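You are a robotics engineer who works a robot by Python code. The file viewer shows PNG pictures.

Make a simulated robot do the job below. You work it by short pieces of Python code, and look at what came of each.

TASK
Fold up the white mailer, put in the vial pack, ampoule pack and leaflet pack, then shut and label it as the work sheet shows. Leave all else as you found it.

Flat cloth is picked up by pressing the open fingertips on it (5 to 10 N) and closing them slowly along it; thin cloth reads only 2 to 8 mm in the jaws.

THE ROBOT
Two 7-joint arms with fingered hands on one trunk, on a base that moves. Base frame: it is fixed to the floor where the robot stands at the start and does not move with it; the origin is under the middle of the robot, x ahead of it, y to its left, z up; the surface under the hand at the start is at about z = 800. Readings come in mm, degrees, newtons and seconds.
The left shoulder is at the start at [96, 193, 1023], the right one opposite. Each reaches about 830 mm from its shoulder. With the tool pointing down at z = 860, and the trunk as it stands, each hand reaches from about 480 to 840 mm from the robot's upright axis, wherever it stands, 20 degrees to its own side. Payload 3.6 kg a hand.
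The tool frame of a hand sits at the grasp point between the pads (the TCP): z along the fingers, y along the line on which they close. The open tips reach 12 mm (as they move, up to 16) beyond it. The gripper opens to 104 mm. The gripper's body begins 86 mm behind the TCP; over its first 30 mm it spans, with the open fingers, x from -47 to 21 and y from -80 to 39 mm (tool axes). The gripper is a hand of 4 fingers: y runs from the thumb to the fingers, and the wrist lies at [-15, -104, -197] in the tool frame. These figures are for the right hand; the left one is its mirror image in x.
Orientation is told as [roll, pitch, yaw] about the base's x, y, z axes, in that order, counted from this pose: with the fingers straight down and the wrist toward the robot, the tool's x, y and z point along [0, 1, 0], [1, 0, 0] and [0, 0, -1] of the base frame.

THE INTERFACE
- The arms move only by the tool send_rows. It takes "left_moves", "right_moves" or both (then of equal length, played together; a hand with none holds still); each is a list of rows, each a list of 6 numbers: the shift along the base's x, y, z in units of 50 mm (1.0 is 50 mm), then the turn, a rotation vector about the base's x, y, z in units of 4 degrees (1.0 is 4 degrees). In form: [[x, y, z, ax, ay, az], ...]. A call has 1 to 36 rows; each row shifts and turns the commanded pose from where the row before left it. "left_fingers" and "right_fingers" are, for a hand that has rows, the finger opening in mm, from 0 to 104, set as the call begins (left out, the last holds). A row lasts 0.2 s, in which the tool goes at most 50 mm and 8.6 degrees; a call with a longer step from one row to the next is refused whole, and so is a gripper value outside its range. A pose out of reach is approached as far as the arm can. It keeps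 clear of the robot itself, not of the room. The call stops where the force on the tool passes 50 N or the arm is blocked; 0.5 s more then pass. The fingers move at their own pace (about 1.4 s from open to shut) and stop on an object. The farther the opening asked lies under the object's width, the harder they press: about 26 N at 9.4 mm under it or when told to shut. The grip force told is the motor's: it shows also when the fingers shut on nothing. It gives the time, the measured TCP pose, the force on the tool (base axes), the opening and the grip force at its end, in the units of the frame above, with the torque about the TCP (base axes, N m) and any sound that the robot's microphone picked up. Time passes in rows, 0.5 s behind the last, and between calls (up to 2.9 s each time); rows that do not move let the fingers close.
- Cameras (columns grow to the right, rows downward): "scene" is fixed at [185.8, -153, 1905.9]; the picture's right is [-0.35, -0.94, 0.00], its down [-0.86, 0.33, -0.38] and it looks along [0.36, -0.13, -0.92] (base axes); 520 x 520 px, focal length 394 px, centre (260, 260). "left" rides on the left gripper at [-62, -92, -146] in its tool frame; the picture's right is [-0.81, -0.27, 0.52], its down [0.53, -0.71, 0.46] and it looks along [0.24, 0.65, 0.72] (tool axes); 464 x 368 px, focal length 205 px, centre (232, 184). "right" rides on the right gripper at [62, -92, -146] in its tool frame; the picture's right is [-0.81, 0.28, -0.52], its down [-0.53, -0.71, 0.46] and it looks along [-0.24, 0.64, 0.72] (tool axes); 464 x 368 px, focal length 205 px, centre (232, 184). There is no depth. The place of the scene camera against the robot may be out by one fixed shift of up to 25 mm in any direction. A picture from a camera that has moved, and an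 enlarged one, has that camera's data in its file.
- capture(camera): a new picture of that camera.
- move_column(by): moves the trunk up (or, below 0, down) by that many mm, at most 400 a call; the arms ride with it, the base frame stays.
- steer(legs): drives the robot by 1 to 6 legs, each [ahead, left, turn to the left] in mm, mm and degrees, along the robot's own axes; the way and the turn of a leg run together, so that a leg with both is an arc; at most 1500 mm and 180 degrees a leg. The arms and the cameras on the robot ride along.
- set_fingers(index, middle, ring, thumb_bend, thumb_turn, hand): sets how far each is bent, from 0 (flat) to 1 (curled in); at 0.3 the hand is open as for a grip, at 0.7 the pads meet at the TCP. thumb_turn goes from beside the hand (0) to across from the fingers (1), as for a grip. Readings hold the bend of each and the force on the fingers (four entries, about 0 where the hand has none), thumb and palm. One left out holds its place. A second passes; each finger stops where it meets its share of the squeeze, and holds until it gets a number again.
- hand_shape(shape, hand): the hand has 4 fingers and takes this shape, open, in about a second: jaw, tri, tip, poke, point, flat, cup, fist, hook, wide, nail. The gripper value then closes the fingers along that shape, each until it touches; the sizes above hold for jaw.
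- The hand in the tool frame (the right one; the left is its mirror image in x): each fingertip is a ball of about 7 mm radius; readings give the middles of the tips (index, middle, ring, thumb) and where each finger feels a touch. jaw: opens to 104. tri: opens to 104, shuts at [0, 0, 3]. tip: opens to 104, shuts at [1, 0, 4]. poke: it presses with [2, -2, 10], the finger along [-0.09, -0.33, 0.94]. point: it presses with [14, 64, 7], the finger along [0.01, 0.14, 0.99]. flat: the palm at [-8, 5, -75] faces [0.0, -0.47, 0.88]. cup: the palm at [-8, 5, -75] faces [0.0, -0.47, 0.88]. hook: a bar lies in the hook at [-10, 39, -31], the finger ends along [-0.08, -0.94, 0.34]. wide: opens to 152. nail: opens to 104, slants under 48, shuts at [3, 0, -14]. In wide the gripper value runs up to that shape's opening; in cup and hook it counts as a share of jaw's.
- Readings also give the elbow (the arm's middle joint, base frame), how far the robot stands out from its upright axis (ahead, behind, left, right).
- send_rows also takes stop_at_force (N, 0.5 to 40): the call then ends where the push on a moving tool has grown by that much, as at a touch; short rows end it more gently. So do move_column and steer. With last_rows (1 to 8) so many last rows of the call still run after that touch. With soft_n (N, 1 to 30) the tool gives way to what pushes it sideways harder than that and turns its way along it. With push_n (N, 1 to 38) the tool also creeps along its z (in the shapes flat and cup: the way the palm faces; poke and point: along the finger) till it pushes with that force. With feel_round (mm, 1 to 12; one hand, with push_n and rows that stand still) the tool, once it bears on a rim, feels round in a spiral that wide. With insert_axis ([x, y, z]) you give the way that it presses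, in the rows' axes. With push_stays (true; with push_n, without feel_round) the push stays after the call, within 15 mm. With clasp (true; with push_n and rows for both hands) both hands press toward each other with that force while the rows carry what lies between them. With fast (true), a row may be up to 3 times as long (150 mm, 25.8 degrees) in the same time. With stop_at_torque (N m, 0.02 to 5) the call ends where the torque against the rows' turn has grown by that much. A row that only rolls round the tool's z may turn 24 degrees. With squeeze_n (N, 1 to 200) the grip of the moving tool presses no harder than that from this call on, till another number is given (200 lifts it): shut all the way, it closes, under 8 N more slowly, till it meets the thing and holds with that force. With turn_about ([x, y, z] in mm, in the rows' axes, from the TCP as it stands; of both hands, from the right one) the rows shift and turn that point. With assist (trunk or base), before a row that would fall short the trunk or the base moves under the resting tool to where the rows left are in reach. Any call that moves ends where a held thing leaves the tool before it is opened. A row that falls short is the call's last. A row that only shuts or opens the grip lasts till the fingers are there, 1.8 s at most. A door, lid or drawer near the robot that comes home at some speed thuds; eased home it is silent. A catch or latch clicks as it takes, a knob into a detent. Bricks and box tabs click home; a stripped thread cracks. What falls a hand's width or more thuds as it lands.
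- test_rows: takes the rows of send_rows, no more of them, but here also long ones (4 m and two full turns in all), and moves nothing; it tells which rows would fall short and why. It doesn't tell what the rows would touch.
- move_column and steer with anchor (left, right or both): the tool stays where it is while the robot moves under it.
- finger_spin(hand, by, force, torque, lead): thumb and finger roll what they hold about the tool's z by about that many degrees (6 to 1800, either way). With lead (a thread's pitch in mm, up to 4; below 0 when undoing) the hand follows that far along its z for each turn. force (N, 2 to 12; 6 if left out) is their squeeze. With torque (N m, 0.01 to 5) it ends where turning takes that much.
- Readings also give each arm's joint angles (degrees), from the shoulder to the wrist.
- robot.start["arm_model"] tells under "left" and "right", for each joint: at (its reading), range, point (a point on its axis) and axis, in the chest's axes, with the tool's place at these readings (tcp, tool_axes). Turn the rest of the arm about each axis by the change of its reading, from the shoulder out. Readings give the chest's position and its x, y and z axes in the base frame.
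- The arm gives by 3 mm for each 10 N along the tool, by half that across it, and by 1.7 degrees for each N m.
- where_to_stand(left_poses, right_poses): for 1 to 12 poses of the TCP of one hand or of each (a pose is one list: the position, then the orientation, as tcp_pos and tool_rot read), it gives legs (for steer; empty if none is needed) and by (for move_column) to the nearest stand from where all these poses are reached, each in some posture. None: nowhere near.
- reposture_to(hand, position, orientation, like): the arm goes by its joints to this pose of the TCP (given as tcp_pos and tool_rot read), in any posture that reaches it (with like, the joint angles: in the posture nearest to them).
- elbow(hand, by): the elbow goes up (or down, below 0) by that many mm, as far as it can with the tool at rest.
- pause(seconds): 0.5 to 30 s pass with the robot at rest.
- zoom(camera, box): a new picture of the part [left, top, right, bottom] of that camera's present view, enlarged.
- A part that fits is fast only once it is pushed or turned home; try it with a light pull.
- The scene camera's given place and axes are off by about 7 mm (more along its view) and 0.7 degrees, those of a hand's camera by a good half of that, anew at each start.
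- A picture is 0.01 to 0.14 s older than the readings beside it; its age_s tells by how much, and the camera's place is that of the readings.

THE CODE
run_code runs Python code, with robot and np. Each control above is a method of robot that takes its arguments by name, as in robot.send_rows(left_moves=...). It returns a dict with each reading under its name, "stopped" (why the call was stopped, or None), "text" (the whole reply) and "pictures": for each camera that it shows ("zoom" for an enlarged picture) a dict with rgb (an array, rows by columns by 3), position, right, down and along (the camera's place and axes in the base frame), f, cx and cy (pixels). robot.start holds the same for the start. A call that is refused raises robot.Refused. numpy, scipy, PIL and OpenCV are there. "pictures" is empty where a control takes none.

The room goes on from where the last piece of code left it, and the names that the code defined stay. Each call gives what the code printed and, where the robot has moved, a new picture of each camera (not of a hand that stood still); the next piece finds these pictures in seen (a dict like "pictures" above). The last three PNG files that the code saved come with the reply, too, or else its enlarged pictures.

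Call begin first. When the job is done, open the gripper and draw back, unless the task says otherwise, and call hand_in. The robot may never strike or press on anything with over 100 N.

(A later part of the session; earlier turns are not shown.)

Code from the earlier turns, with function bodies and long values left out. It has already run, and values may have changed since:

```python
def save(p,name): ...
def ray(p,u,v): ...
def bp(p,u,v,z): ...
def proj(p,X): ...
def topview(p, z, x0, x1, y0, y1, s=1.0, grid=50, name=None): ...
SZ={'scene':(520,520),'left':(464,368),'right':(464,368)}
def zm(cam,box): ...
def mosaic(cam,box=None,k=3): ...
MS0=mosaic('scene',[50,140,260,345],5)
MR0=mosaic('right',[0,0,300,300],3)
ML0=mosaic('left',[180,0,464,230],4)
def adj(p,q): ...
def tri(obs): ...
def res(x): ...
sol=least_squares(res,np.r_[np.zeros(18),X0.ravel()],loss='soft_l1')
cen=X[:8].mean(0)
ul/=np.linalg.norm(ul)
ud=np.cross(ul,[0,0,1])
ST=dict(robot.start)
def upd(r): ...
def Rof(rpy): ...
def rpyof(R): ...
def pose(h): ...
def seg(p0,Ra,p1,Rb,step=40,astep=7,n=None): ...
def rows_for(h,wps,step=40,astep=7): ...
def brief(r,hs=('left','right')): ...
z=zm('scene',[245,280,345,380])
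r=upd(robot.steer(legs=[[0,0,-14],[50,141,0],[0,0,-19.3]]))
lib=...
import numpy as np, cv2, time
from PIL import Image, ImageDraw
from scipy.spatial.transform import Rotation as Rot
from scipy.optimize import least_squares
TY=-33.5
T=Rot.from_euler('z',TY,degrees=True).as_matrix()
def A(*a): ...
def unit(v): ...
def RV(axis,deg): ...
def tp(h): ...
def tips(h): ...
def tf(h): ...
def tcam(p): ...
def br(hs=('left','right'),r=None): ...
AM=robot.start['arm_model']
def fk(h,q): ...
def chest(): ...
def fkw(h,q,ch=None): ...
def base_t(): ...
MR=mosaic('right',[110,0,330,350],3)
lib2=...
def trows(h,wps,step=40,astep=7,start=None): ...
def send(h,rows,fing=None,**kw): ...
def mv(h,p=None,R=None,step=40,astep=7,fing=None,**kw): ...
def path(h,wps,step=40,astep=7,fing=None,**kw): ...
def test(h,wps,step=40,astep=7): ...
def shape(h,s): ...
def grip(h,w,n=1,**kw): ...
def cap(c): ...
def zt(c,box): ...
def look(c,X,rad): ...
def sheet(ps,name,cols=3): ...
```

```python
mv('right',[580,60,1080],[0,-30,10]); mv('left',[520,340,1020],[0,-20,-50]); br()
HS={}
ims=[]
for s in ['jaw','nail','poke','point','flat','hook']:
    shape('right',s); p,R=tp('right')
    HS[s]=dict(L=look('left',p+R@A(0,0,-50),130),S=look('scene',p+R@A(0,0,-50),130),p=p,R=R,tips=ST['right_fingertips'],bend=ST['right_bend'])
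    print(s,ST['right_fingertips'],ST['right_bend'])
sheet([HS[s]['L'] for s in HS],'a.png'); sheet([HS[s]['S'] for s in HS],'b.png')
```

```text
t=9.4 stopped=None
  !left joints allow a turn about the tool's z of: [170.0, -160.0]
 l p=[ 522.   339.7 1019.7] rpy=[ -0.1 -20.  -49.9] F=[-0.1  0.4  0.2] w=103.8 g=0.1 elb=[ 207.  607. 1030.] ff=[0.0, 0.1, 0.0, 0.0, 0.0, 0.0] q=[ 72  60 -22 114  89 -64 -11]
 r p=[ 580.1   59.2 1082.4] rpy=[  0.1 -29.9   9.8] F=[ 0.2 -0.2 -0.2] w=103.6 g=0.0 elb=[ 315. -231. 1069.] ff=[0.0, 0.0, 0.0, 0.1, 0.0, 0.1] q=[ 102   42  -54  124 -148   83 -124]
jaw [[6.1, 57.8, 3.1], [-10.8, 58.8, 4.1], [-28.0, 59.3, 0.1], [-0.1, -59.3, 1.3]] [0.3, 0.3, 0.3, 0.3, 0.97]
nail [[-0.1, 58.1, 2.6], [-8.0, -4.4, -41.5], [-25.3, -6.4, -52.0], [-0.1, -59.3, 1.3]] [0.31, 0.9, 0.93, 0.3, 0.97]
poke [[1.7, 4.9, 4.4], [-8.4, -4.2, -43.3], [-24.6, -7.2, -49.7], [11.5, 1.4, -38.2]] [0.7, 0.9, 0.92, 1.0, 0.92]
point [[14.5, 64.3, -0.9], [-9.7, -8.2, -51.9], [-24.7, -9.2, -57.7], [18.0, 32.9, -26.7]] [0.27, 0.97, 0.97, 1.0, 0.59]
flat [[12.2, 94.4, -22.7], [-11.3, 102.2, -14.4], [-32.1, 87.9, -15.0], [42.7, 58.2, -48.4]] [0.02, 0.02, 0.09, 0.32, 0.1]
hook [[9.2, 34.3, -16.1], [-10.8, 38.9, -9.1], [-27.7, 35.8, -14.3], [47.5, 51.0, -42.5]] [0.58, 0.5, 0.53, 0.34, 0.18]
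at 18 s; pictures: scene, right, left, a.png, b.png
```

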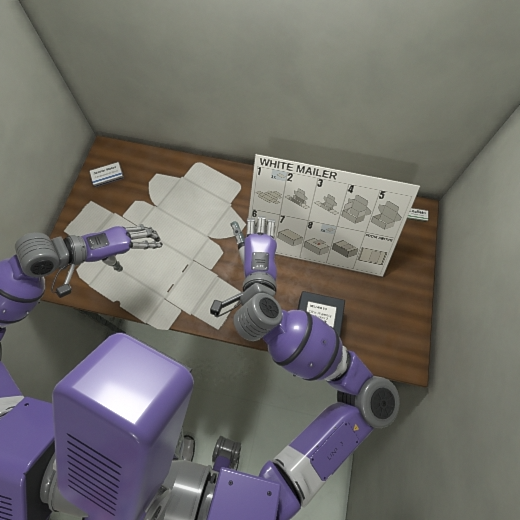

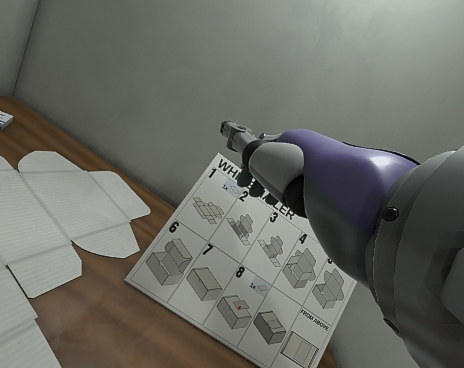

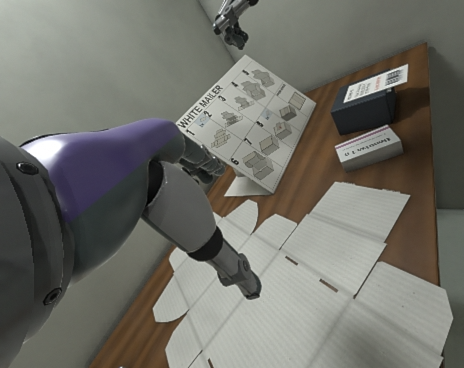

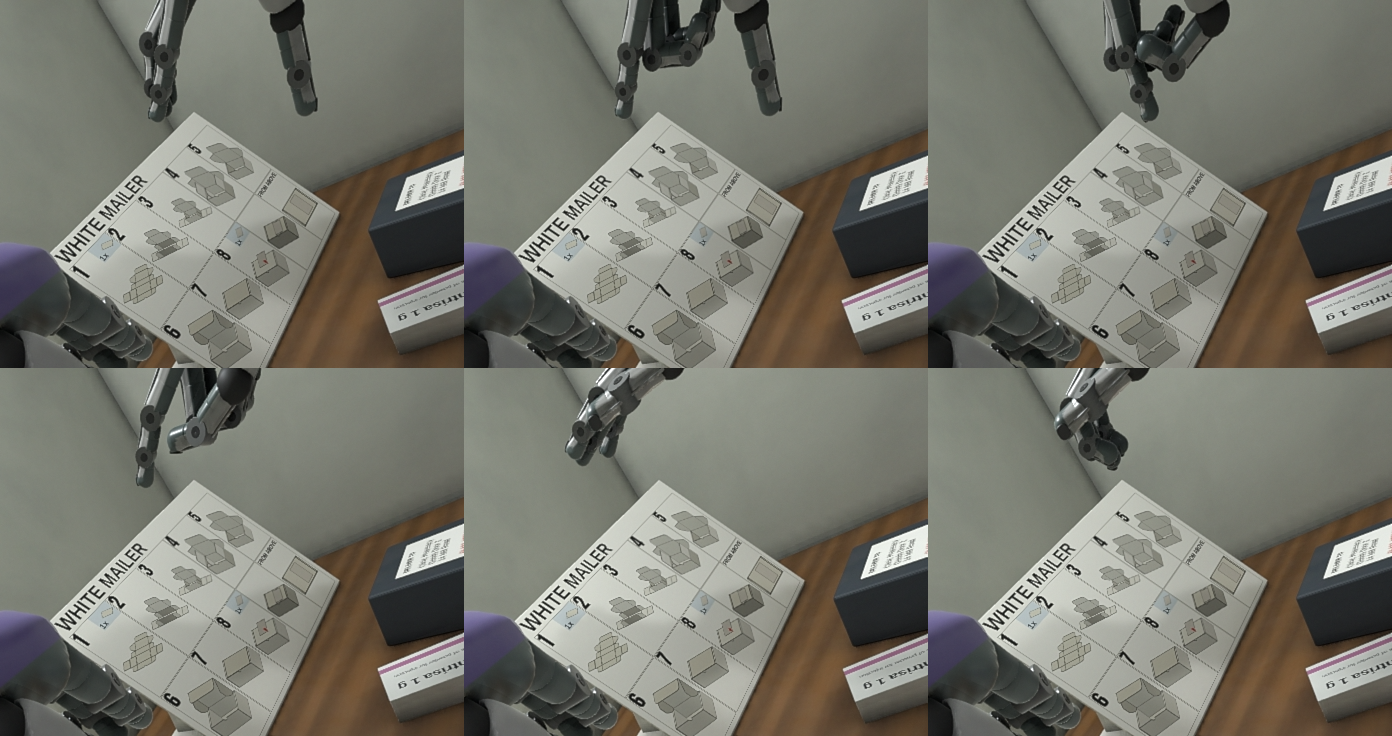

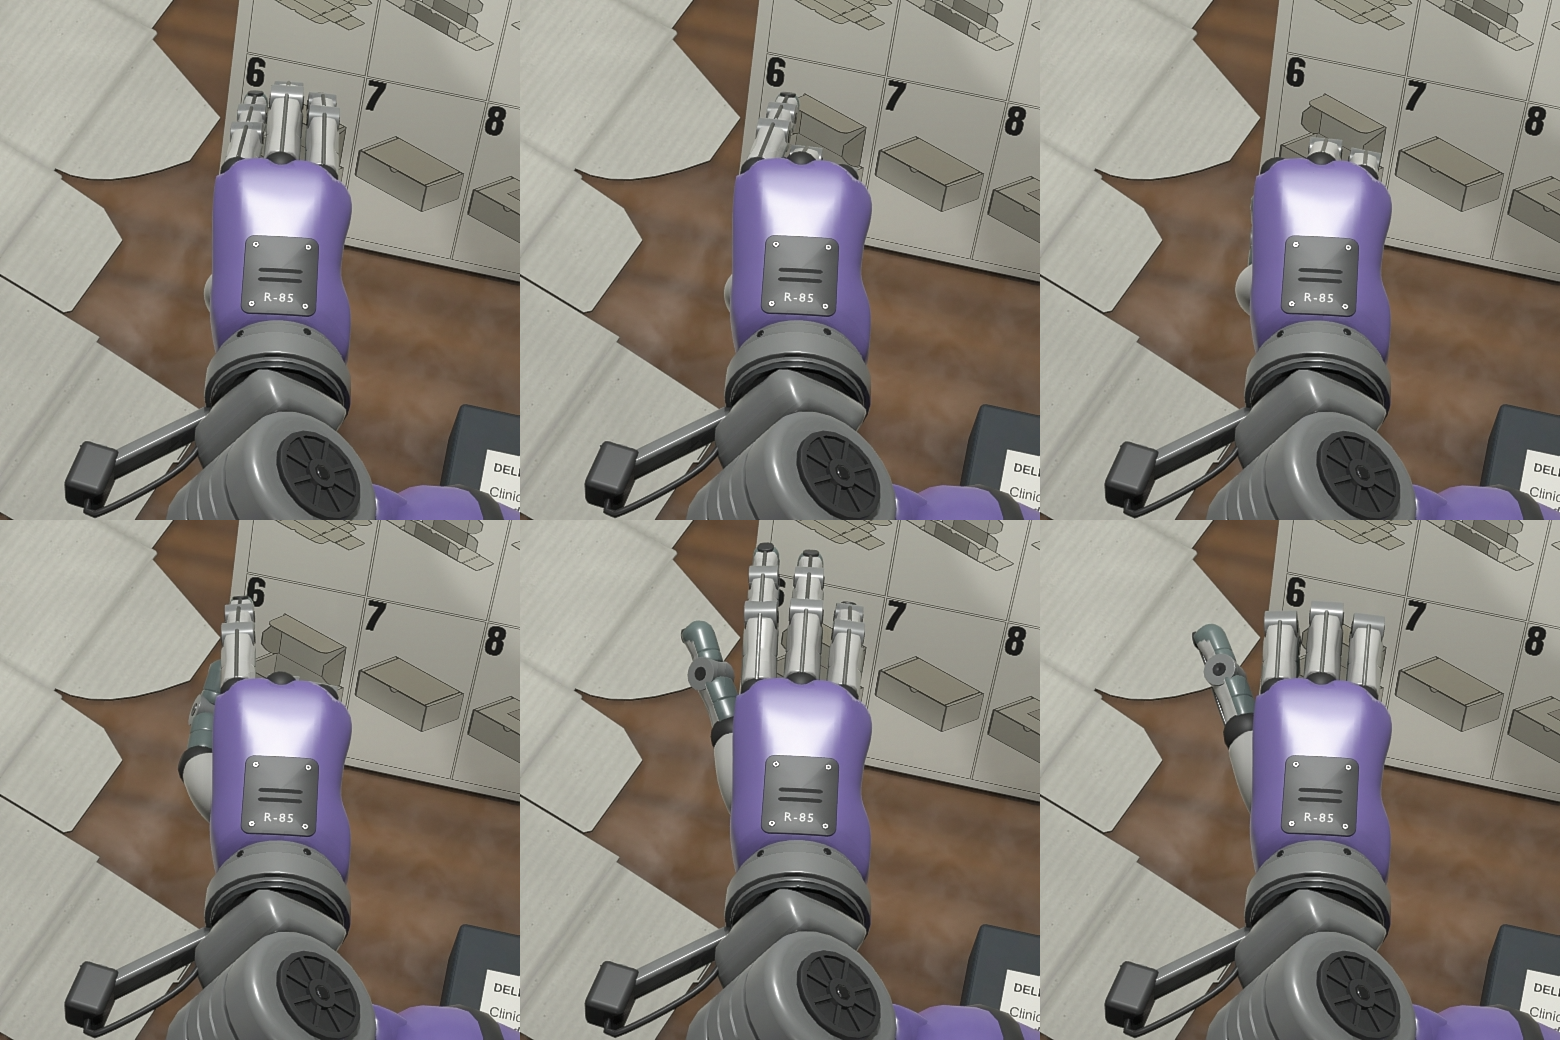

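```python
shape('right','jaw')
mv('right',[560,110,930],[0,-10,0]); mv('left',[590,300,1010],[0,-25,-70]); br()
ims=[]; HS={}
def shot(n):
    p,R=tp('right'); z=look('left',p+R@A(0,0,-70),140)
    HS[n]=dict(L=z,p=p,R=R,tips=ST['right_fingertips'],bend=ST['right_bend']); print(n,ST['right_fingertips'],ST['right_bend'],ST['right_gripper_width'])
shot('jaw'); grip('right',0); shot('jaw0')
shape('right','nail'); grip('right',40); shot('nail40'); grip('right',15); shot('nail15')
shape('right','point'); shot('point'); shape('right','flat'); shot('flat')
sheet([HS[s]['L'] for s in HS],'a.png')
```

```text
t=22.2 stopped=None
  !left joints allow a turn about the tool's z of: [120.0, -210.0]
 l p=[ 587.   299.5 1010.8] rpy=[ -0.1 -25.3 -70.3] F=[ 0.1 -0.8 -0.7] w=103.8 g=0.2 elb=[ 294.  535. 1013.] ff=[0.0, 0.0, 0.1, 0.0, 0.0, 0.0] q=[ 85  41 -27  85 101 -75 -43]
 r p=[558.7 109.6 928.2] rpy=[  0.3 -10.3  -0. ] F=[-0.7  0.5 -1.3] w=99.7 g=0.1 elb=[ 332. -172. 1019.] ff=[0.1, 0.0, 0.0, 0.0, 0.0, 0.0] q=[  94   29  -66  115 -153   94 -112]
jaw [[5.1, 58.8, 3.6], [-11.0, 59.1, 4.7], [-27.4, 60.0, 0.0], [-0.3, -59.8, 2.0]] [0.31, 0.3, 0.3, 0.32, 0.97] 99.7
jaw0 [[5.4, 4.2, 4.3], [-10.8, 2.3, 4.2], [-27.6, 4.1, 0.1], [-0.2, -5.7, 4.5]] [0.7, 0.71, 0.71, 0.7, 1.0] 0.0
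nail40 [[0.1, 27.0, -14.2], [-9.2, -3.3, -46.6], [-25.5, -7.1, -55.6], [0.5, -28.4, -14.9]] [0.65, 0.93, 0.95, 0.41, 1.0] 40.8
nail15 [[2.5, 13.3, -14.5], [-7.9, -3.0, -47.3], [-25.5, -7.1, -55.6], [3.0, -14.6, -15.8]] [0.74, 0.93, 0.95, 0.5, 1.0] 14.1
point [[14.0, 63.9, 0.1], [-10.2, -7.5, -51.4], [-25.0, -9.7, -59.9], [19.4, 33.1, -27.1]] [0.28, 0.96, 0.97, 0.99, 0.58] 0.0
flat [[12.6, 94.0, -23.2], [-11.2, 97.6, -11.1], [-31.6, 91.3, -18.8], [42.2, 56.2, -47.3]] [0.01, 0.06, 0.06, 0.33, 0.17] 0.0
at 34 s; pictures: scene, right, left, a.png
```

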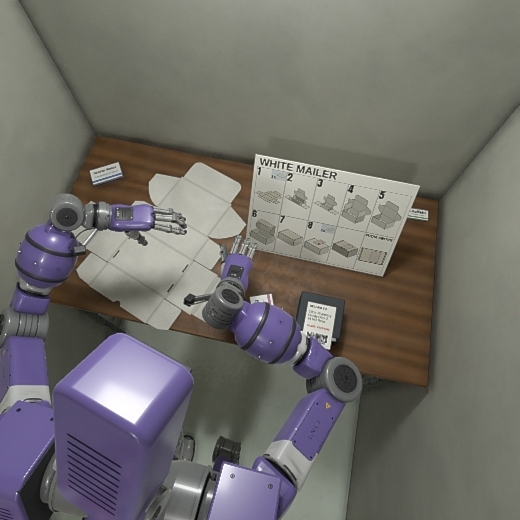

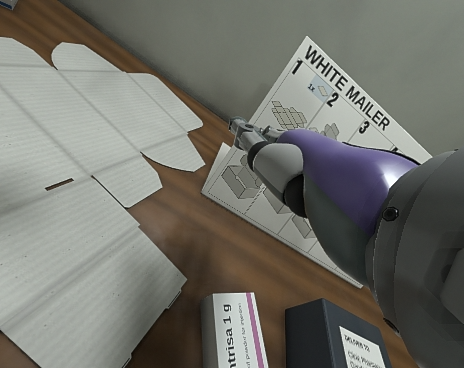

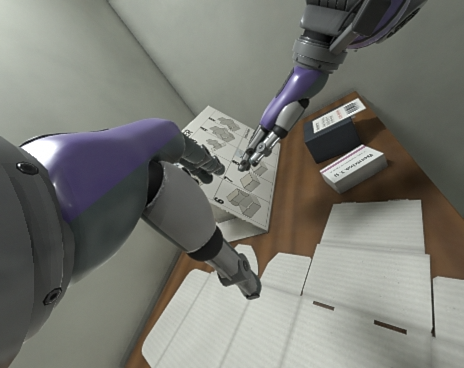

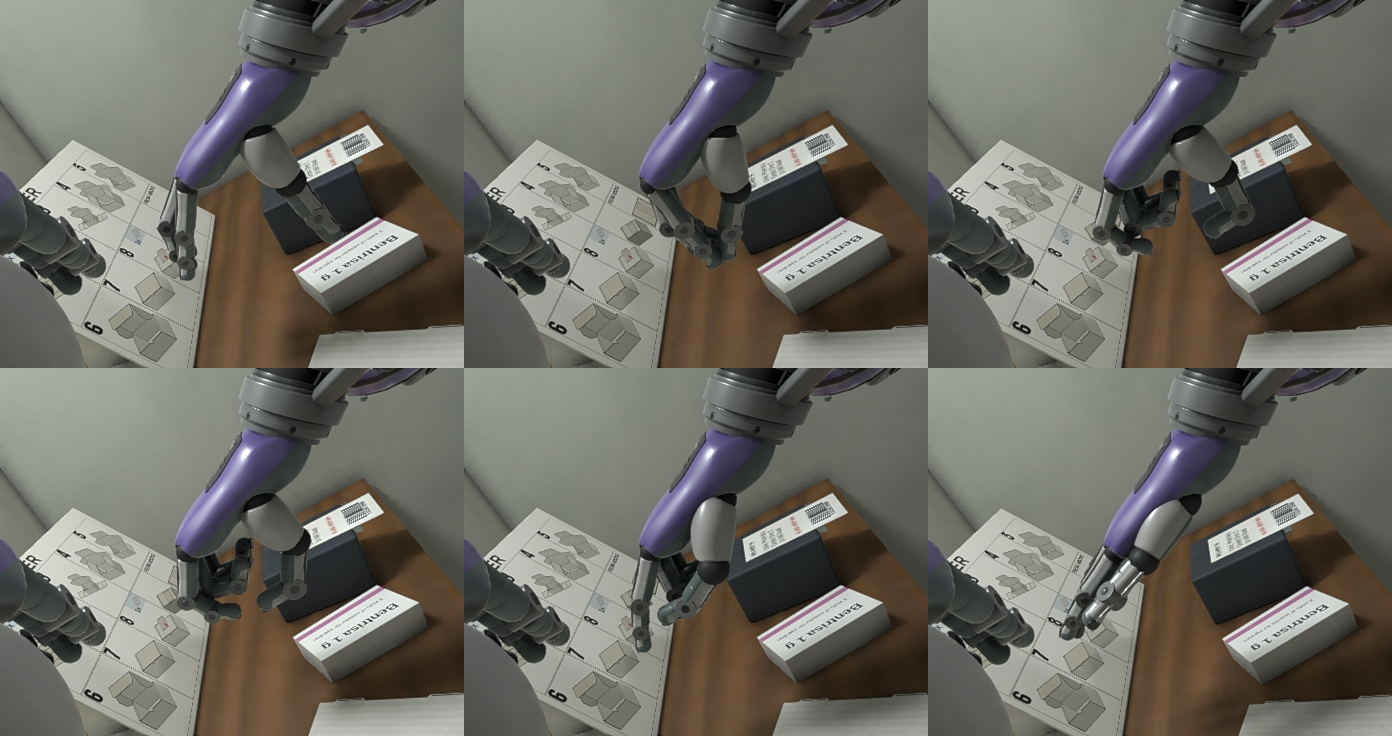

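```python
def planeview(p,O,U,V,u0,u1,v0,v1,s=2.,grid=20,name=None):
    # picture right=U, down=V
    W=int((u1-u0)*s);H=int((v1-v0)*s)
    uu,vv=np.meshgrid(u0+(np.arange(W)+.5)/s,v0+(np.arange(H)+.5)/s)
    X=O+uu[...,None]*U+vv[...,None]*V
    uv=proj(p,X).astype('float32')-.5
    I=Image.fromarray(cv2.remap(np.asarray(p['rgb']).astype('uint8'),uv[...,0],uv[...,1],cv2.INTER_CUBIC)); d=ImageDraw.Draw(I)
    if grid:
        for u in np.arange(np.ceil(u0/grid)*grid,u1,grid):
            d.text(((u-u0)*s-8,0),str(int(u)),fill=(255,255,0))
            for v in np.arange(np.ceil(v0/grid)*grid,v1,grid):
                c=((u-u0)*s,(v-v0)*s); d.line([c[0]-2,c[1],c[0]+2,c[1]],fill=(255,0,0)); d.line([c[0],c[1]-2,c[0],c[1]+2],fill=(255,0,0))
        for v in np.arange(np.ceil(v0/grid)*grid,v1,grid): d.text((0,(v-v0)*s-5),str(int(v)),fill=(255,255,0))
    if name: I.save(name)
    return np.array(I)
ims=[]
for s in HS:
    h=HS[s]; R=h['R']; ims.append(planeview(h['L'],h['p']+R[:,0]*5,R[:,1],R[:,2],-120,120,-200,30,2.2))
sheet(ims,'a.png')
```

```text
at 34 s; pictures: a.png
```

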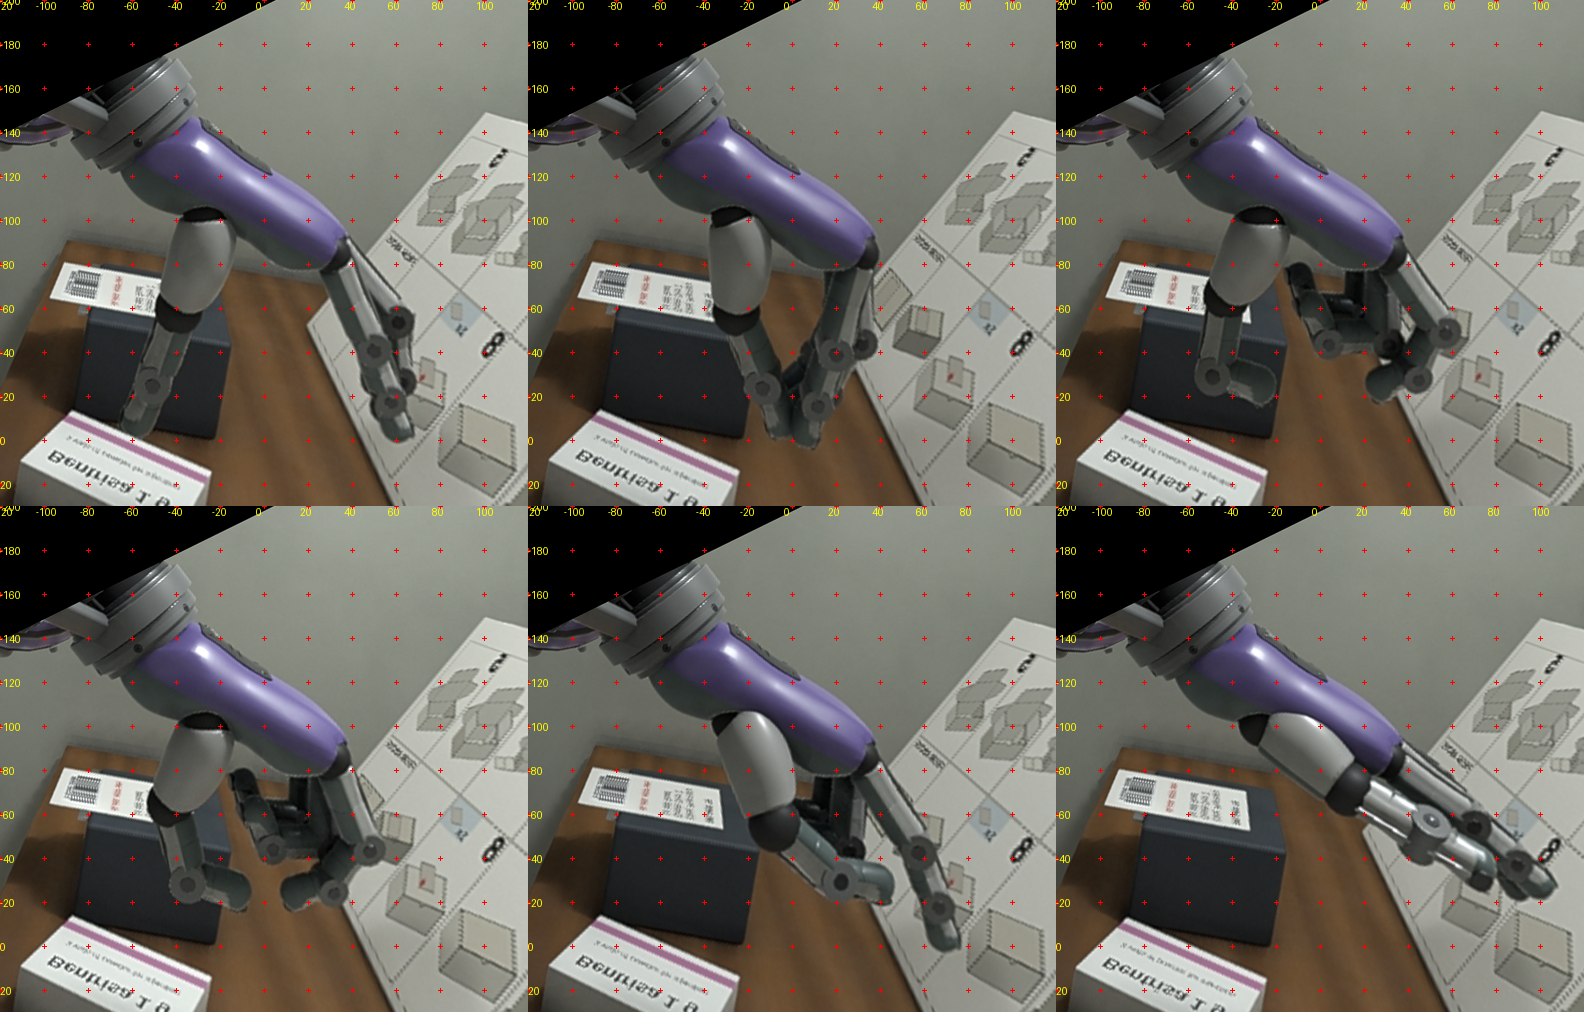

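```python
CAL=[('right',tcam(MR0),T.T@np.array(robot.start['right_tcp_pos']),T.T@Rof(robot.start['right_tool_rot'])),
     ('left',tcam(ML0),T.T@np.array(robot.start['left_tcp_pos']),T.T@Rof(robot.start['left_tool_rot']))]
def calshot(h):
    upd(robot.pause(seconds=0.6)); m=tcam(mosaic(h,None,2)); p,R=tp(h); CAL.append((h,m,p,R))
shape('right','poke'); shape('left','poke')
calshot('left')
mv('right',[560,60,1000],[0,0,10]); calshot('right')
mv('left',[560,420,950],[0,0,-40]); calshot('left')
mv('left',[520,450,980],[0,10,-10]); calshot('left')
mv('left',[480,440,900],[0,-25,-20]); calshot('left')
mv('left',[440,520,1080],[0,-25,-10]); calshot('left')
br()
mv('right',[560,230,950],[0,0,45]); calshot('right')
mv('right',[520,270,900],[0,-20,20]); calshot('right')
mv('right',[600,250,1000],[0,0,70]); calshot('right')
br()
sheet([np.array(Image.fromarray(c[1]['rgb']).resize((464,368))) for c in CAL[2:]],'a.png')
```

```text
t=47.2 stopped=None
 l p=[ 439.6  520.9 1078. ] rpy=[ -0.  -25.2 -10.3] F=[-0.5  0.6  0.3] w=0.0 g=0.0 elb=[   4.  572. 1335.] ff=[0.1, 0.0, 0.0, 0.0, 0.0, 0.0] q=[ 57 136 -40 131  34   3  84]
 r p=[560.1  60.4 998.6] rpy=[-0.1  0.1 10.3] F=[0.2 0.6 0.1] w=0.0 g=0.0 elb=[ 338. -205. 1070.] ff=[0.0, 0.1, 0.0, 0.0, 0.0, 0.1] q=[ 103   35  -56  109 -127   94 -131]
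t=53.9 stopped=None
 l p=[ 439.1  521.4 1079.1] rpy=[ -0.  -25.2 -10.3] F=[ 0.4 -0.9 -0.3] w=0.0 g=0.1 elb=[   7.  575. 1336.] ff=[0.1, 0.0, 0.0, 0.0, 0.1, 0.1] q=[ 57 136 -40 131  34   3  84]
 r p=[581.1 254.  979.1] rpy=[-1.4 -4.4 59. ] F=[ 0.2  0.  -0.4] w=0.0 g=0.0 elb=[ 383.  -99. 1136.] ff=[0.1, 0.0, 0.1, 0.1, 0.1, 0.1] q=[ 120   16  -83   81  -98   55 -173]
at 54 s; pictures: scene, right, left, a.png
```

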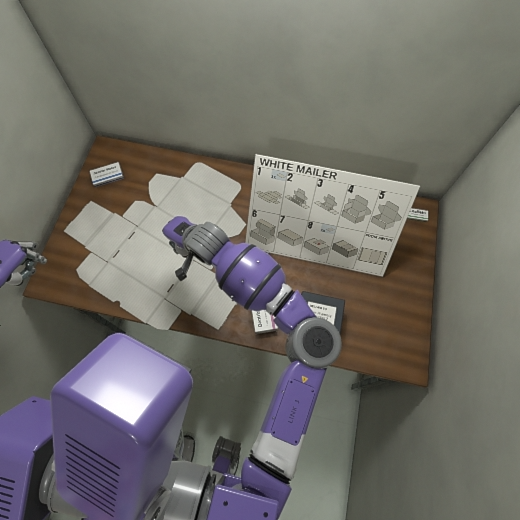

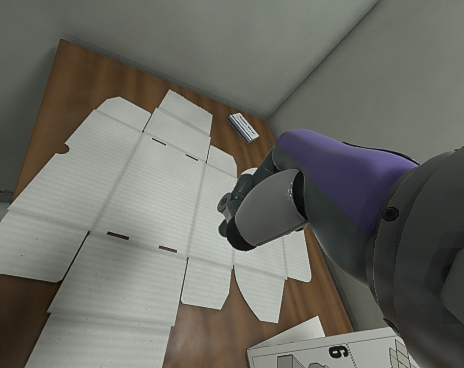

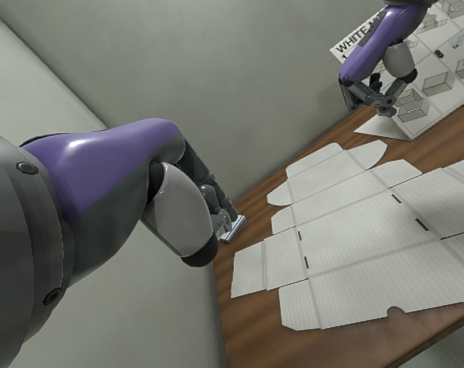

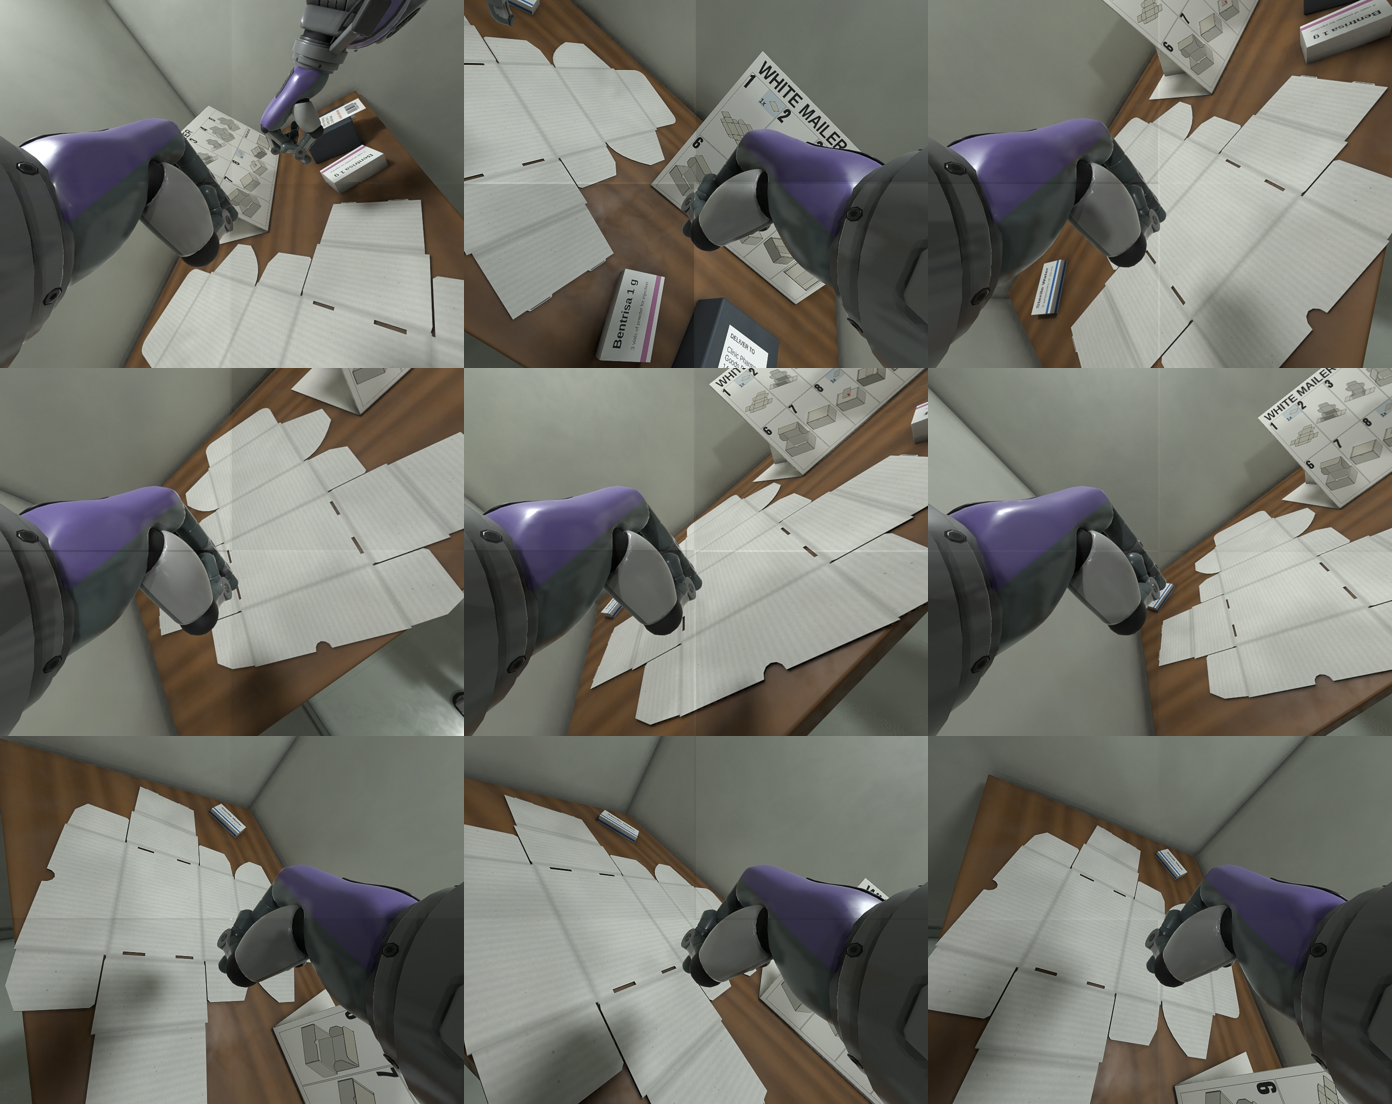

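```python
SM=tcam(adj(MS0,sol.x[:6]))
cenT=T.T@cen; udT=T.T@ud; ulT=T.T@ul
print(cenT,udT)
s_=3.
def bview(p,O=None,ud_=None,ul_=None,grid=0): 
    return planeview(p,cenT if O is None else O,-(ulT if ul_ is None else ul_),-(udT if ud_ is None else ud_),-320,320,-400,180,s_,grid)
REF=bview(SM)
def feat(im):
    im=im.astype('float32'); g=im.min(2); return cv2.GaussianBlur(g,(0,0),1.0)
F0=feat(REF)
fp=[(50.8,103.2),(22.7,103.2),(-22.7,103.2),(-50.8,103.2),(64,293),(-64,293),(71,199),(-71,199),(-158,108),(-154,147),(-140,172),(-77,172),(140,172),(154,147),(260,177),(295,98),(161,99),(72,108),(-72,108)]
fp=fp+[(a,-b) for a,b in fp]+[(-152,0)]
def match(p):
    F=feat(bview(p)); out={}
    for k,(a,b) in enumerate(fp):
        u=int((-b+320)*s_); v=int((-a+400)*s_); h=30; S_=27
        if min(u,v)<h+S_: continue
        t=F0[v-h:v+h,u-h:u+h]; w=F[v-h-S_:v+h+S_,u-h-S_:u+h+S_]
        if w.shape!=(2*(h+S_),)*2 or w.min()<1: continue
        m=cv2.matchTemplate(w,t,cv2.TM_CCOEFF_NORMED); _,mx,_,(x,y)=cv2.minMaxLoc(m)
        if mx<0.85 or not(0<x<2*S_ and 0<y<2*S_): continue
        dx=(m[y,x-1]-m[y,x+1])/(2*(m[y,x-1]-2*mx+m[y,x+1])); dy=(m[y-1,x]-m[y+1,x])/(2*(m[y-1,x]-2*mx+m[y+1,x]))
        out[k]=proj(p,cenT+udT*(a-(y+dy-S_)/s_)+ulT*(b-(x+dx-S_)/s_))
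    return out
def adjh(p,R,q):
    Rq=R@Rot.from_rotvec(q[3:6],degrees=True).as_matrix()@R.T; o=dict(p)
    o['position']=np.array(p['position'])+R@q[:3]
    for k in('right','down','along'): o[k]=Rq@np.array(p[k])
    return o
HE={'left':np.zeros(6),'right':np.zeros(6)}
ST0=tcam(MS0); XP=np.array([cenT+udT*a+ulT*b for a,b in fp]); uvS=proj(SM,XP)
for it in range(2):
    M=[match(adjh(c[1],c[3],HE[c[0]])) for c in CAL]; print([len(m) for m in M])
    def res2(x):
        qS=x[:6]; he={'left':x[6:12],'right':x[12:18]}; z=x[18]; pv=x[19:].reshape(-1,6)
        sc=adj(ST0,qS); X=np.array([bp(sc,u,v,z) for u,v in uvS]); r=[]
        for c,m,e in zip(CAL,M,pv):
            p=adjh(c[1],c[3],he[c[0]]+e); ks=list(m)
            if not ks: continue
            dep=(X[ks]-p['position'])@p['along']
            r+=list(((proj(p,X[ks])-np.array([m[k] for k in ks]))*(dep/p['f'])[:,None]).ravel()/0.4)
        r+=list(qS[:3]/12)+list(qS[3:]/.6)
        for h in he: r+=list(he[h][:3]/3)+list(he[h][3:]/.4)
        r+=list(pv[:,:3].ravel()/.3)+list(pv[:,3:].ravel()/.1)
        return np.array(r)
    s2=least_squares(res2,np.r_[np.zeros(18),800,np.zeros(6*len(CAL))],loss='soft_l1',x_scale='jac')
    HE={'left':s2.x[6:12],'right':s2.x[12:18]}; QS=s2.x[:6]
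    print(np.round(QS,2).tolist(),np.round(HE['left'],2).tolist(),np.round(HE['right'],2).tolist(),s2.x[18],np.median(np.abs(s2.fun)))
print(np.round(s2.x[19:].reshape(-1,6),2).tolist())
sc=adj(ST0,QS); ZT=s2.x[18]; XP=np.array([bp(sc,u,v,ZT) for u,v in uvS])
sl=XP[[0,1,2,3,19,20,21,22]]; cenT=sl.mean(0); ulT=unit(sl[:4].mean(0)-sl[4:].mean(0)); udT=np.cross(ulT,[0,0,1]); print(cenT,np.degrees(np.arctan2(udT[1],udT[0])))
planeview(sc,cenT,-ulT,-udT,-310,310,-400,180,2.2,20,'a.png')
```

```text
[592.  391.  799.6] [ 0.9 -0.3  0. ]
[14, 26, 0, 10, 21, 27, 4, 24, 17, 13, 21]
[-10.92, -0.66, -1.68, -0.47, 0.36, 0.3] [-0.08, -5.96, 2.95, 0.15, -0.37, -0.18] [2.47, -4.01, -5.4, -0.06, 0.19, 0.18] 802.9166161692649 0.24193201548781407
[23, 28, 12, 15, 20, 26, 19, 31, 27, 19, 30]
[-10.37, -0.7, -0.25, -0.48, 0.42, 0.3] [0.34, -6.26, 2.75, 0.18, -0.37, -0.19] [2.67, -4.22, -5.68, -0.05, 0.21, 0.2] 802.8420832154993 0.24230950230063467
[[0.53, -0.01, 0.56, 0.04, 0.0, -0.07], [0.01, 0.01, -0.02, 0.05, 0.02, -0.05], [0.3, -0.02, 0.16, 0.1, 0.1, -0.03], [0.14, -0.24, -0.07, 0.09, 0.04, 0.02], [-0.17, 0.87, 0.31, -0.08, -0.14, 0.07], [0.16, -0.38, -0.21, -0.02, 0.06, -0.01], [-0.29, 0.08, 0.04, -0.02, -0.05, 0.01], [0.0, -0.15, -0.25, -0.0, -0.03, 0.01], [-0.27, 0.1, -0.11, -0.03, -0.09, 0.01], [0.04, -0.08, 0.07, -0.0, 0.02, 0.01], [-0.27, 0.19, -0.25, -0.12, 0.02, 0.02]]
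[583.4 387.5 802.8] -18.936331159876588
at 54 s; pictures: a.png
```

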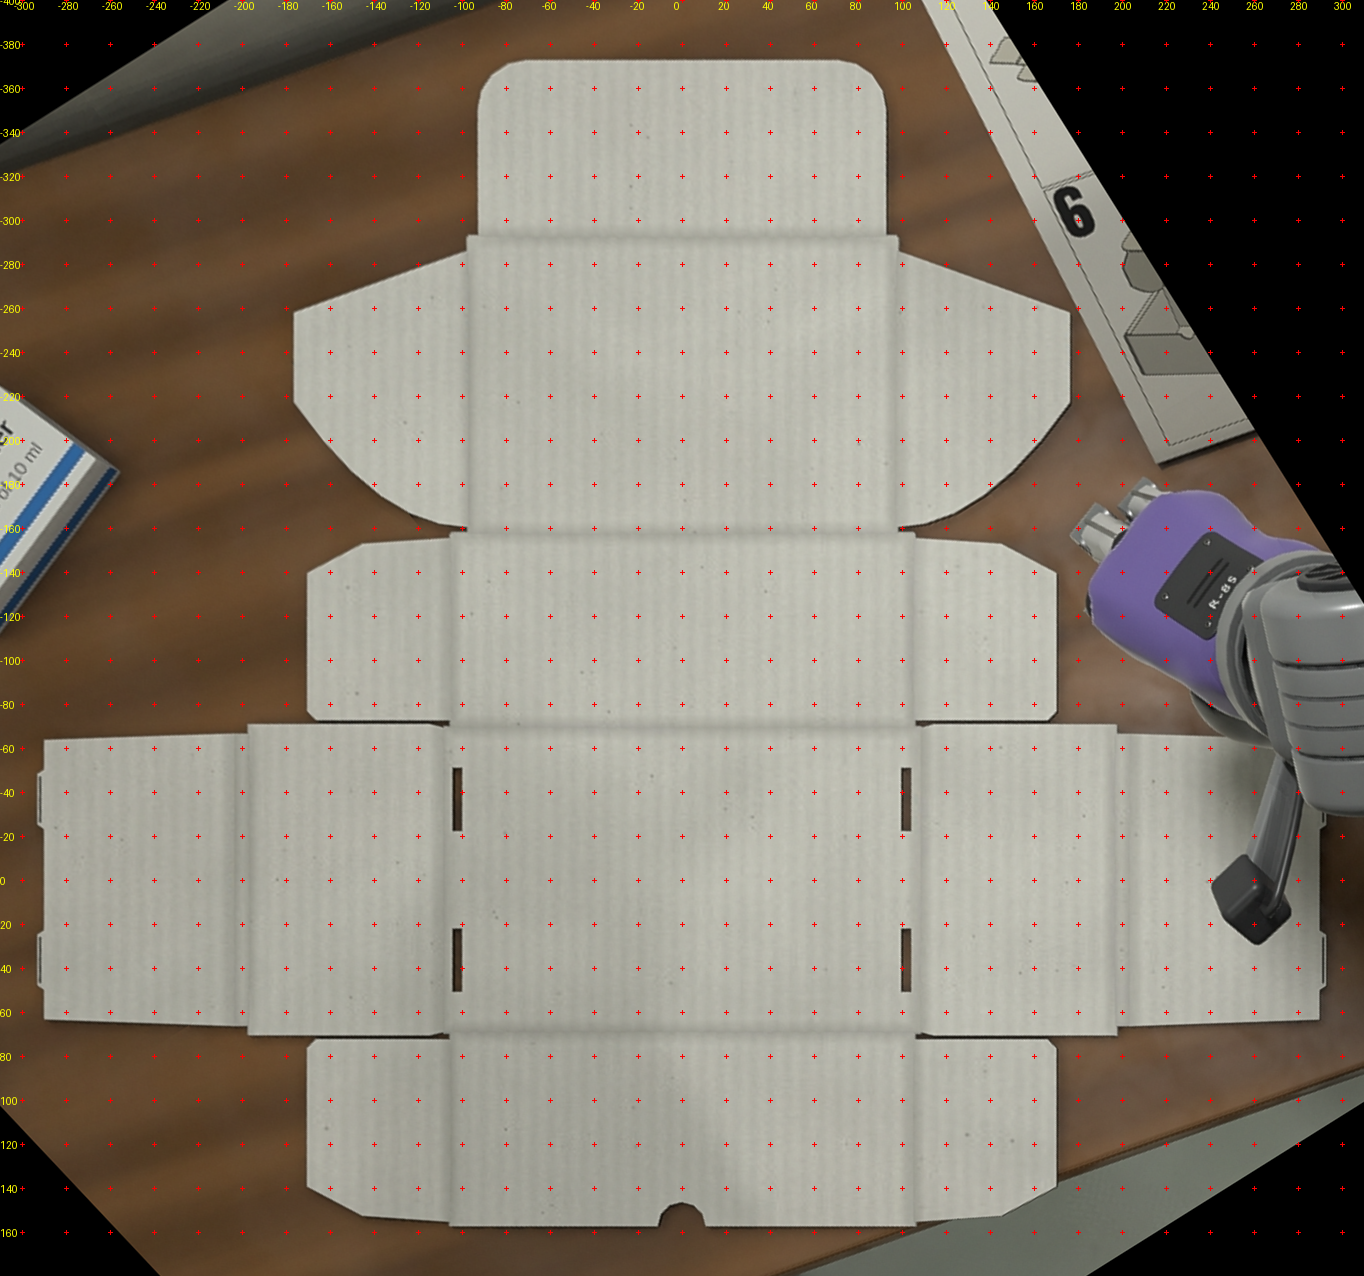

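```python
def fix(c,p):
    p=tcam(p)
    if c=='scene':
        return adj(p,QS)
    return adjh(p,tp(c)[1],HE[c])
def cap(c): return fix(c,robot.capture(camera=c)['pictures'][c])
def zt(c,box): return fix(c,zm(c,box))
def mos(c,box=None,k=2): return fix(c,mosaic(c,box,k))
mv('right',[520,0,1020],[0,-10,15])
test('left',[([260,540,1000],[0,60,0])])
mv('left',[260,540,1000],[0,60,0]); br()
p=cap('left'); save(p,'a.png')
topview(p,0,-1500,600,-600,1000,0.4,200,'b.png')
```

```text
left hand would fall short: row 10, 12 (row 10: joint 2, 7 at its end (1 is at the shoulder); short by 7.0 mm and 3.0 degrees; another posture of the arm reaches the last pose; with assist the robot looks for a place from which the rows are in reach)
left fingertips at the last pose, as now bent (base frame): [[512.0, 306.0, 998.0], [552.0, 292.0, 1026.0], [565.0, 303.0, 1034.0], [540.0, 282.0, 1023.0]]
t=58.2 stopped=None
  !left hand out of reach, approached as far as the arm can: row 10 (row 10: joint 2, 7 at its end (1 is at the shoulder); short by 8.0 mm and 3.0 degrees)
  !left joints allow a turn about the tool's z of: [130.0, 0.0]
 l p=[ 307.9  535.8 1018.5] rpy=[-2.3 37.1 -4.2] F=[-0.   0.6 -0.3] w=0.0 g=0.0 elb=[ 102.  522. 1397.] ff=[0.0, 0.0, 0.0, 0.1, 0.2, 0.0] q=[ 30 147 -26 119 -36  53 172]
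 r p=[ 522.7    2.4 1013. ] rpy=[ -0.1 -10.1  15. ] F=[-0.6  1.1 -0.8] w=0.0 g=0.1 elb=[ 254. -296. 1151.] ff=[0.0, 0.1, 0.0, 0.1, 0.0, 0.1] q=[ 123   60  -83  126 -122   68 -123]
at 58 s; pictures: scene, right, left, a.png, b.png
```

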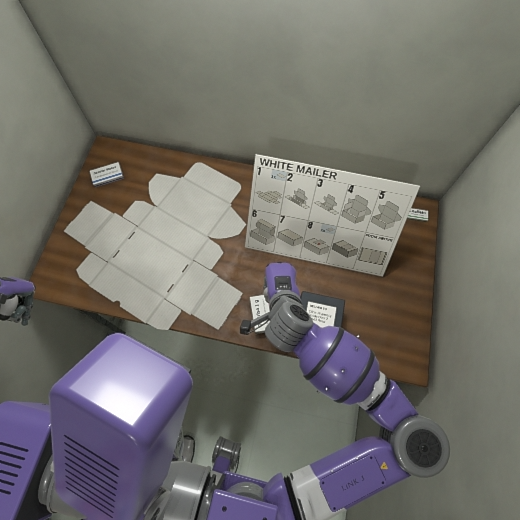

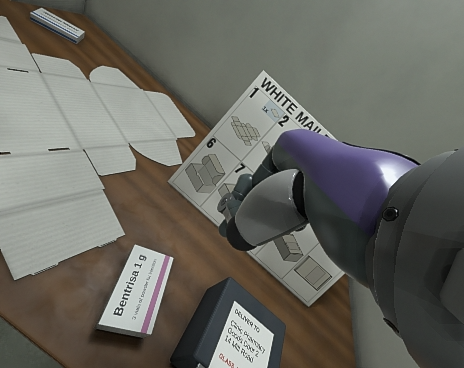

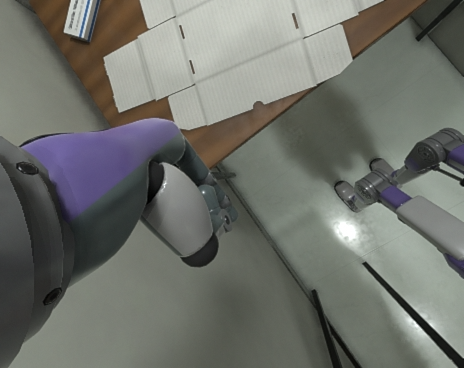

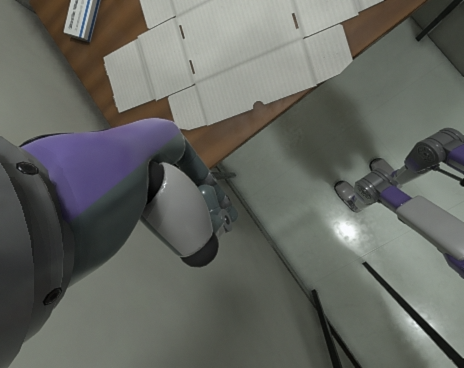

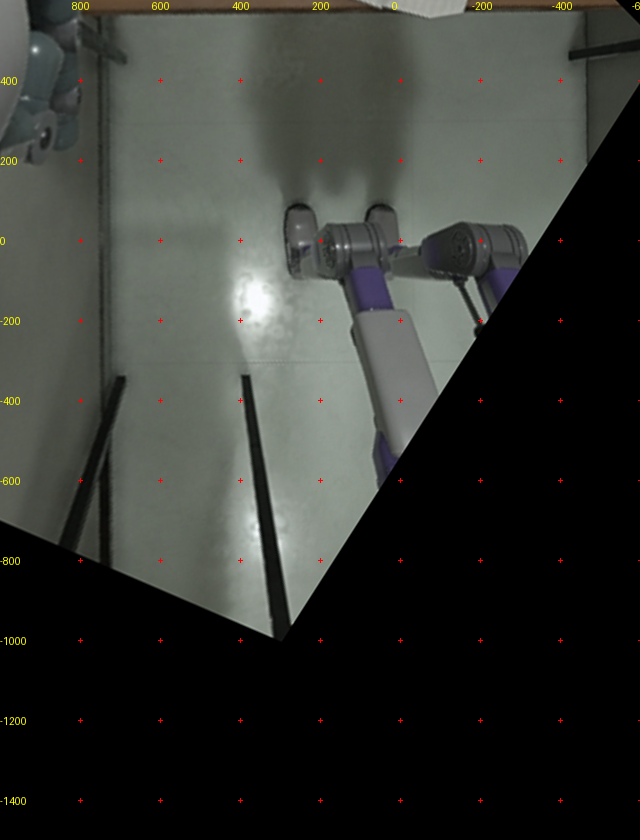

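```python
lib3=r'''
def _rot(a,th):
    c,s=np.cos(th),np.sin(th); x,y,z=a; C=1-c
    return np.array([[c+x*x*C,x*y*C-z*s,x*z*C+y*s],[y*x*C+z*s,c+y*y*C,y*z*C-x*s],[z*x*C-y*s,z*y*C+x*s,c+z*z*C]])
_M={h:(np.array(AM[h]['point']),np.array([unit(a) for a in AM[h]['axis']]),np.array(AM[h]['at']),np.array(AM[h]['tcp']),Rot.from_matrix(np.array(AM[h]['tool_axes']).T).as_matrix()) for h in AM}
LIM=np.array(AM['left']['range'])
def fk(h,q):
    P,Ax,at,tc,ta=_M[h]; R=np.eye(3); t=np.zeros(3); pts=np.zeros((7,3)); axs=np.zeros((7,3)); th=np.radians(np.array(q)-at)
    for i in range(7):
        pts[i]=R@P[i]+t; axs[i]=R@Ax[i]; R=R@_rot(Ax[i],th[i]); t=pts[i]-R@P[i]
    return R@tc+t,R@ta,pts,axs
def _rv(R):
    v=np.array([R[2,1]-R[1,2],R[0,2]-R[2,0],R[1,0]-R[0,1]])/2; s=np.linalg.norm(v); c=(np.trace(R)-1)/2
    return v if s<1e-9 else v/s*np.arctan2(s,c)
def ik(h,p,R,q0,ch=None,it=40,ns=0.0):
    c,C=ch or chest(); pl=C.T@(np.array(p,float)-c); Rl=C.T@R; q=np.array(q0,float)
    mid=LIM.mean(1); half=(LIM[:,1]-LIM[:,0])/2
    for i in range(it):
        x,Q,pts,ax=fk(h,q); e=np.r_[pl-x,200*_rv(Rl@Q.T)]; n=np.linalg.norm(e)
        if n<0.3 and (ns==0 or i>=6): break
        J=np.r_[np.cross(ax,x-pts).T,200*ax.T]; e=e*min(1,80/max(n,1e-9))
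        for k in range(2):
            Ji=J.T@np.linalg.inv(J@J.T+50*np.eye(6)); dq=np.degrees(Ji@e)
            if ns and i<6:
                u=(q-mid)/half; dq+=(np.eye(7)-Ji@J)@(-ns*u**7)
            bad=((q+dq>LIM[:,1])&(q>LIM[:,1]-.01))|((q+dq<LIM[:,0])&(q<LIM[:,0]+.01))
            if not bad.any(): break
            J=J.copy(); J[:,bad]=0
        q=np.clip(q+dq,LIM[:,0],LIM[:,1])
    return q,n
def margin(q): return np.minimum(q-LIM[:,0],LIM[:,1]-q).min()
def ikall(h,p,R,ch=None,N=30,seed=0):
    rng=np.random.default_rng(seed); out=[]
    for k in range(N):
        q0=np.array([rng.uniform(20,130),rng.uniform(5,80),rng.uniform(-80,20),rng.uniform(50,130),rng.uniform(-150,150),rng.uniform(-100,100),rng.uniform(-150,150)])
        q,n=ik(h,p,R,q0,ch,ns=10)
        if n<1: out.append((margin(q),q,fkw(h,q,ch)[2][3]))
    out.sort(key=lambda t:-t[0]); res=[]
    for o in out:
        if all(np.abs(o[1]-r[1]).max()>25 for r in res): res.append(o)
    return res
def showik(h,p,rpy,ch=None,n=4):
    R=Rof(rpy) if np.shape(rpy)==(3,) else rpy
    o=ikall(h,p,R,ch); print(h,np.round(p),rpyof(R).round(),'none' if not o else '')
    for m,q,e in o[:n]: print('   m=%d'%m,q.round().astype(int),'elb',e.round())
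    return o
def repo(h,p,R,like=None):
    R=Rof(R) if np.shape(R)==(3,) else R
    kw={} if like is None else dict(like=[float(x) for x in like])
    return upd(robot.reposture_to(hand=h,position=[float(x) for x in T@np.array(p,float)],orientation=[float(x) for x in rpyof(T@R)],**kw))
def okpath(h,wps,step=40,astep=7):
    rows=trows(h,wps,step,astep); k=1
    while len(rows)>36: k+=1; rows=trows(h,wps,step*k,astep*k)
    t=robot.test_rows(**{h+'_moves':rows})['text']
    if 'every row is in reach' in t: return True
    print(t.split('\n')[0]); return False
def go(h,p=None,R=None,step=40,astep=7,**kw):
    return gop(h,[(p,R)],step,astep,**kw)
def gop(h,wps,step=40,astep=7,**kw):
    assert okpath(h,wps,step,astep),'not in reach'
    r=path(h,wps,step,astep,**kw)
    if r['stopped'] and 'stop_at_force' not in kw: br(); raise RuntimeError('stopped')
    return r
'''
exec(lib3)
showik('left',[300,520,1000],[0,55,0]); showik('left',[330,480,1000],[0,50,-40]); showik('left',[330,520,1000],[30,45,0]); showik('left',[520,400,950],[0,0,-45]);
```

```text
left [ 300  520 1000] [ 0. 55.  0.] 
   m=18 [ 16 110  12 113 115 -96  26] elb [ 133.  636. 1240.]
   m=6 [  -6   99   42  113  108 -108   31] elb [ 136.  649. 1181.]
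   m=2 [114 -20  72 113  71 106  84] elb [ 377.  259. 1114.]
   m=2 [168  -9 131 113  28  61 121] elb [ 300.  315. 1357.]
left [ 330  480 1000] [  0.  50. -40.] 
   m=20 [ -7 114  41 121 108 -95   5] elb [ 183.  622. 1239.]
   m=9 [ 147   72 -107  121  103 -106    8] elb [ 191.  632. 1186.]
   m=1 [ 13 145   3 121 -50  63 168] elb [ 184.  520. 1376.]
   m=1 [ 122   73  -79  121  100 -114   10] elb [ 198.  633. 1149.]
left [ 330  520 1000] [30. 45. -0.] 
   m=17 [ 10 123  18 126  98 -88  26] elb [ 165.  601. 1295.]
   m=8 [ -13  108   49  126   91 -106   28] elb [ 172.  634. 1212.]
   m=6 [ 164   73 -127  126   90 -108   28] elb [ 173.  635. 1206.]
   m=2 [ 151   75 -112  126  -92  112 -152] elb [ 177.  638. 1185.]
left [520 400 950] [  0.   0. -45.] 
   m=37 [108  71 -74 107  94 -59 -11] elb [ 207.  629. 1120.]
   m=37 [ 77  60 -31 107  82 -77 -11] elb [ 217.  607. 1041.]
   m=32 [-21 115  43 107 112 -39 -17] elb [ 209.  618. 1215.]
   m=19 [ 150   68 -126  107  107  -43  -14] elb [ 207.  624. 1195.]
at 58 s; pictures: none, as the robot has not moved
```

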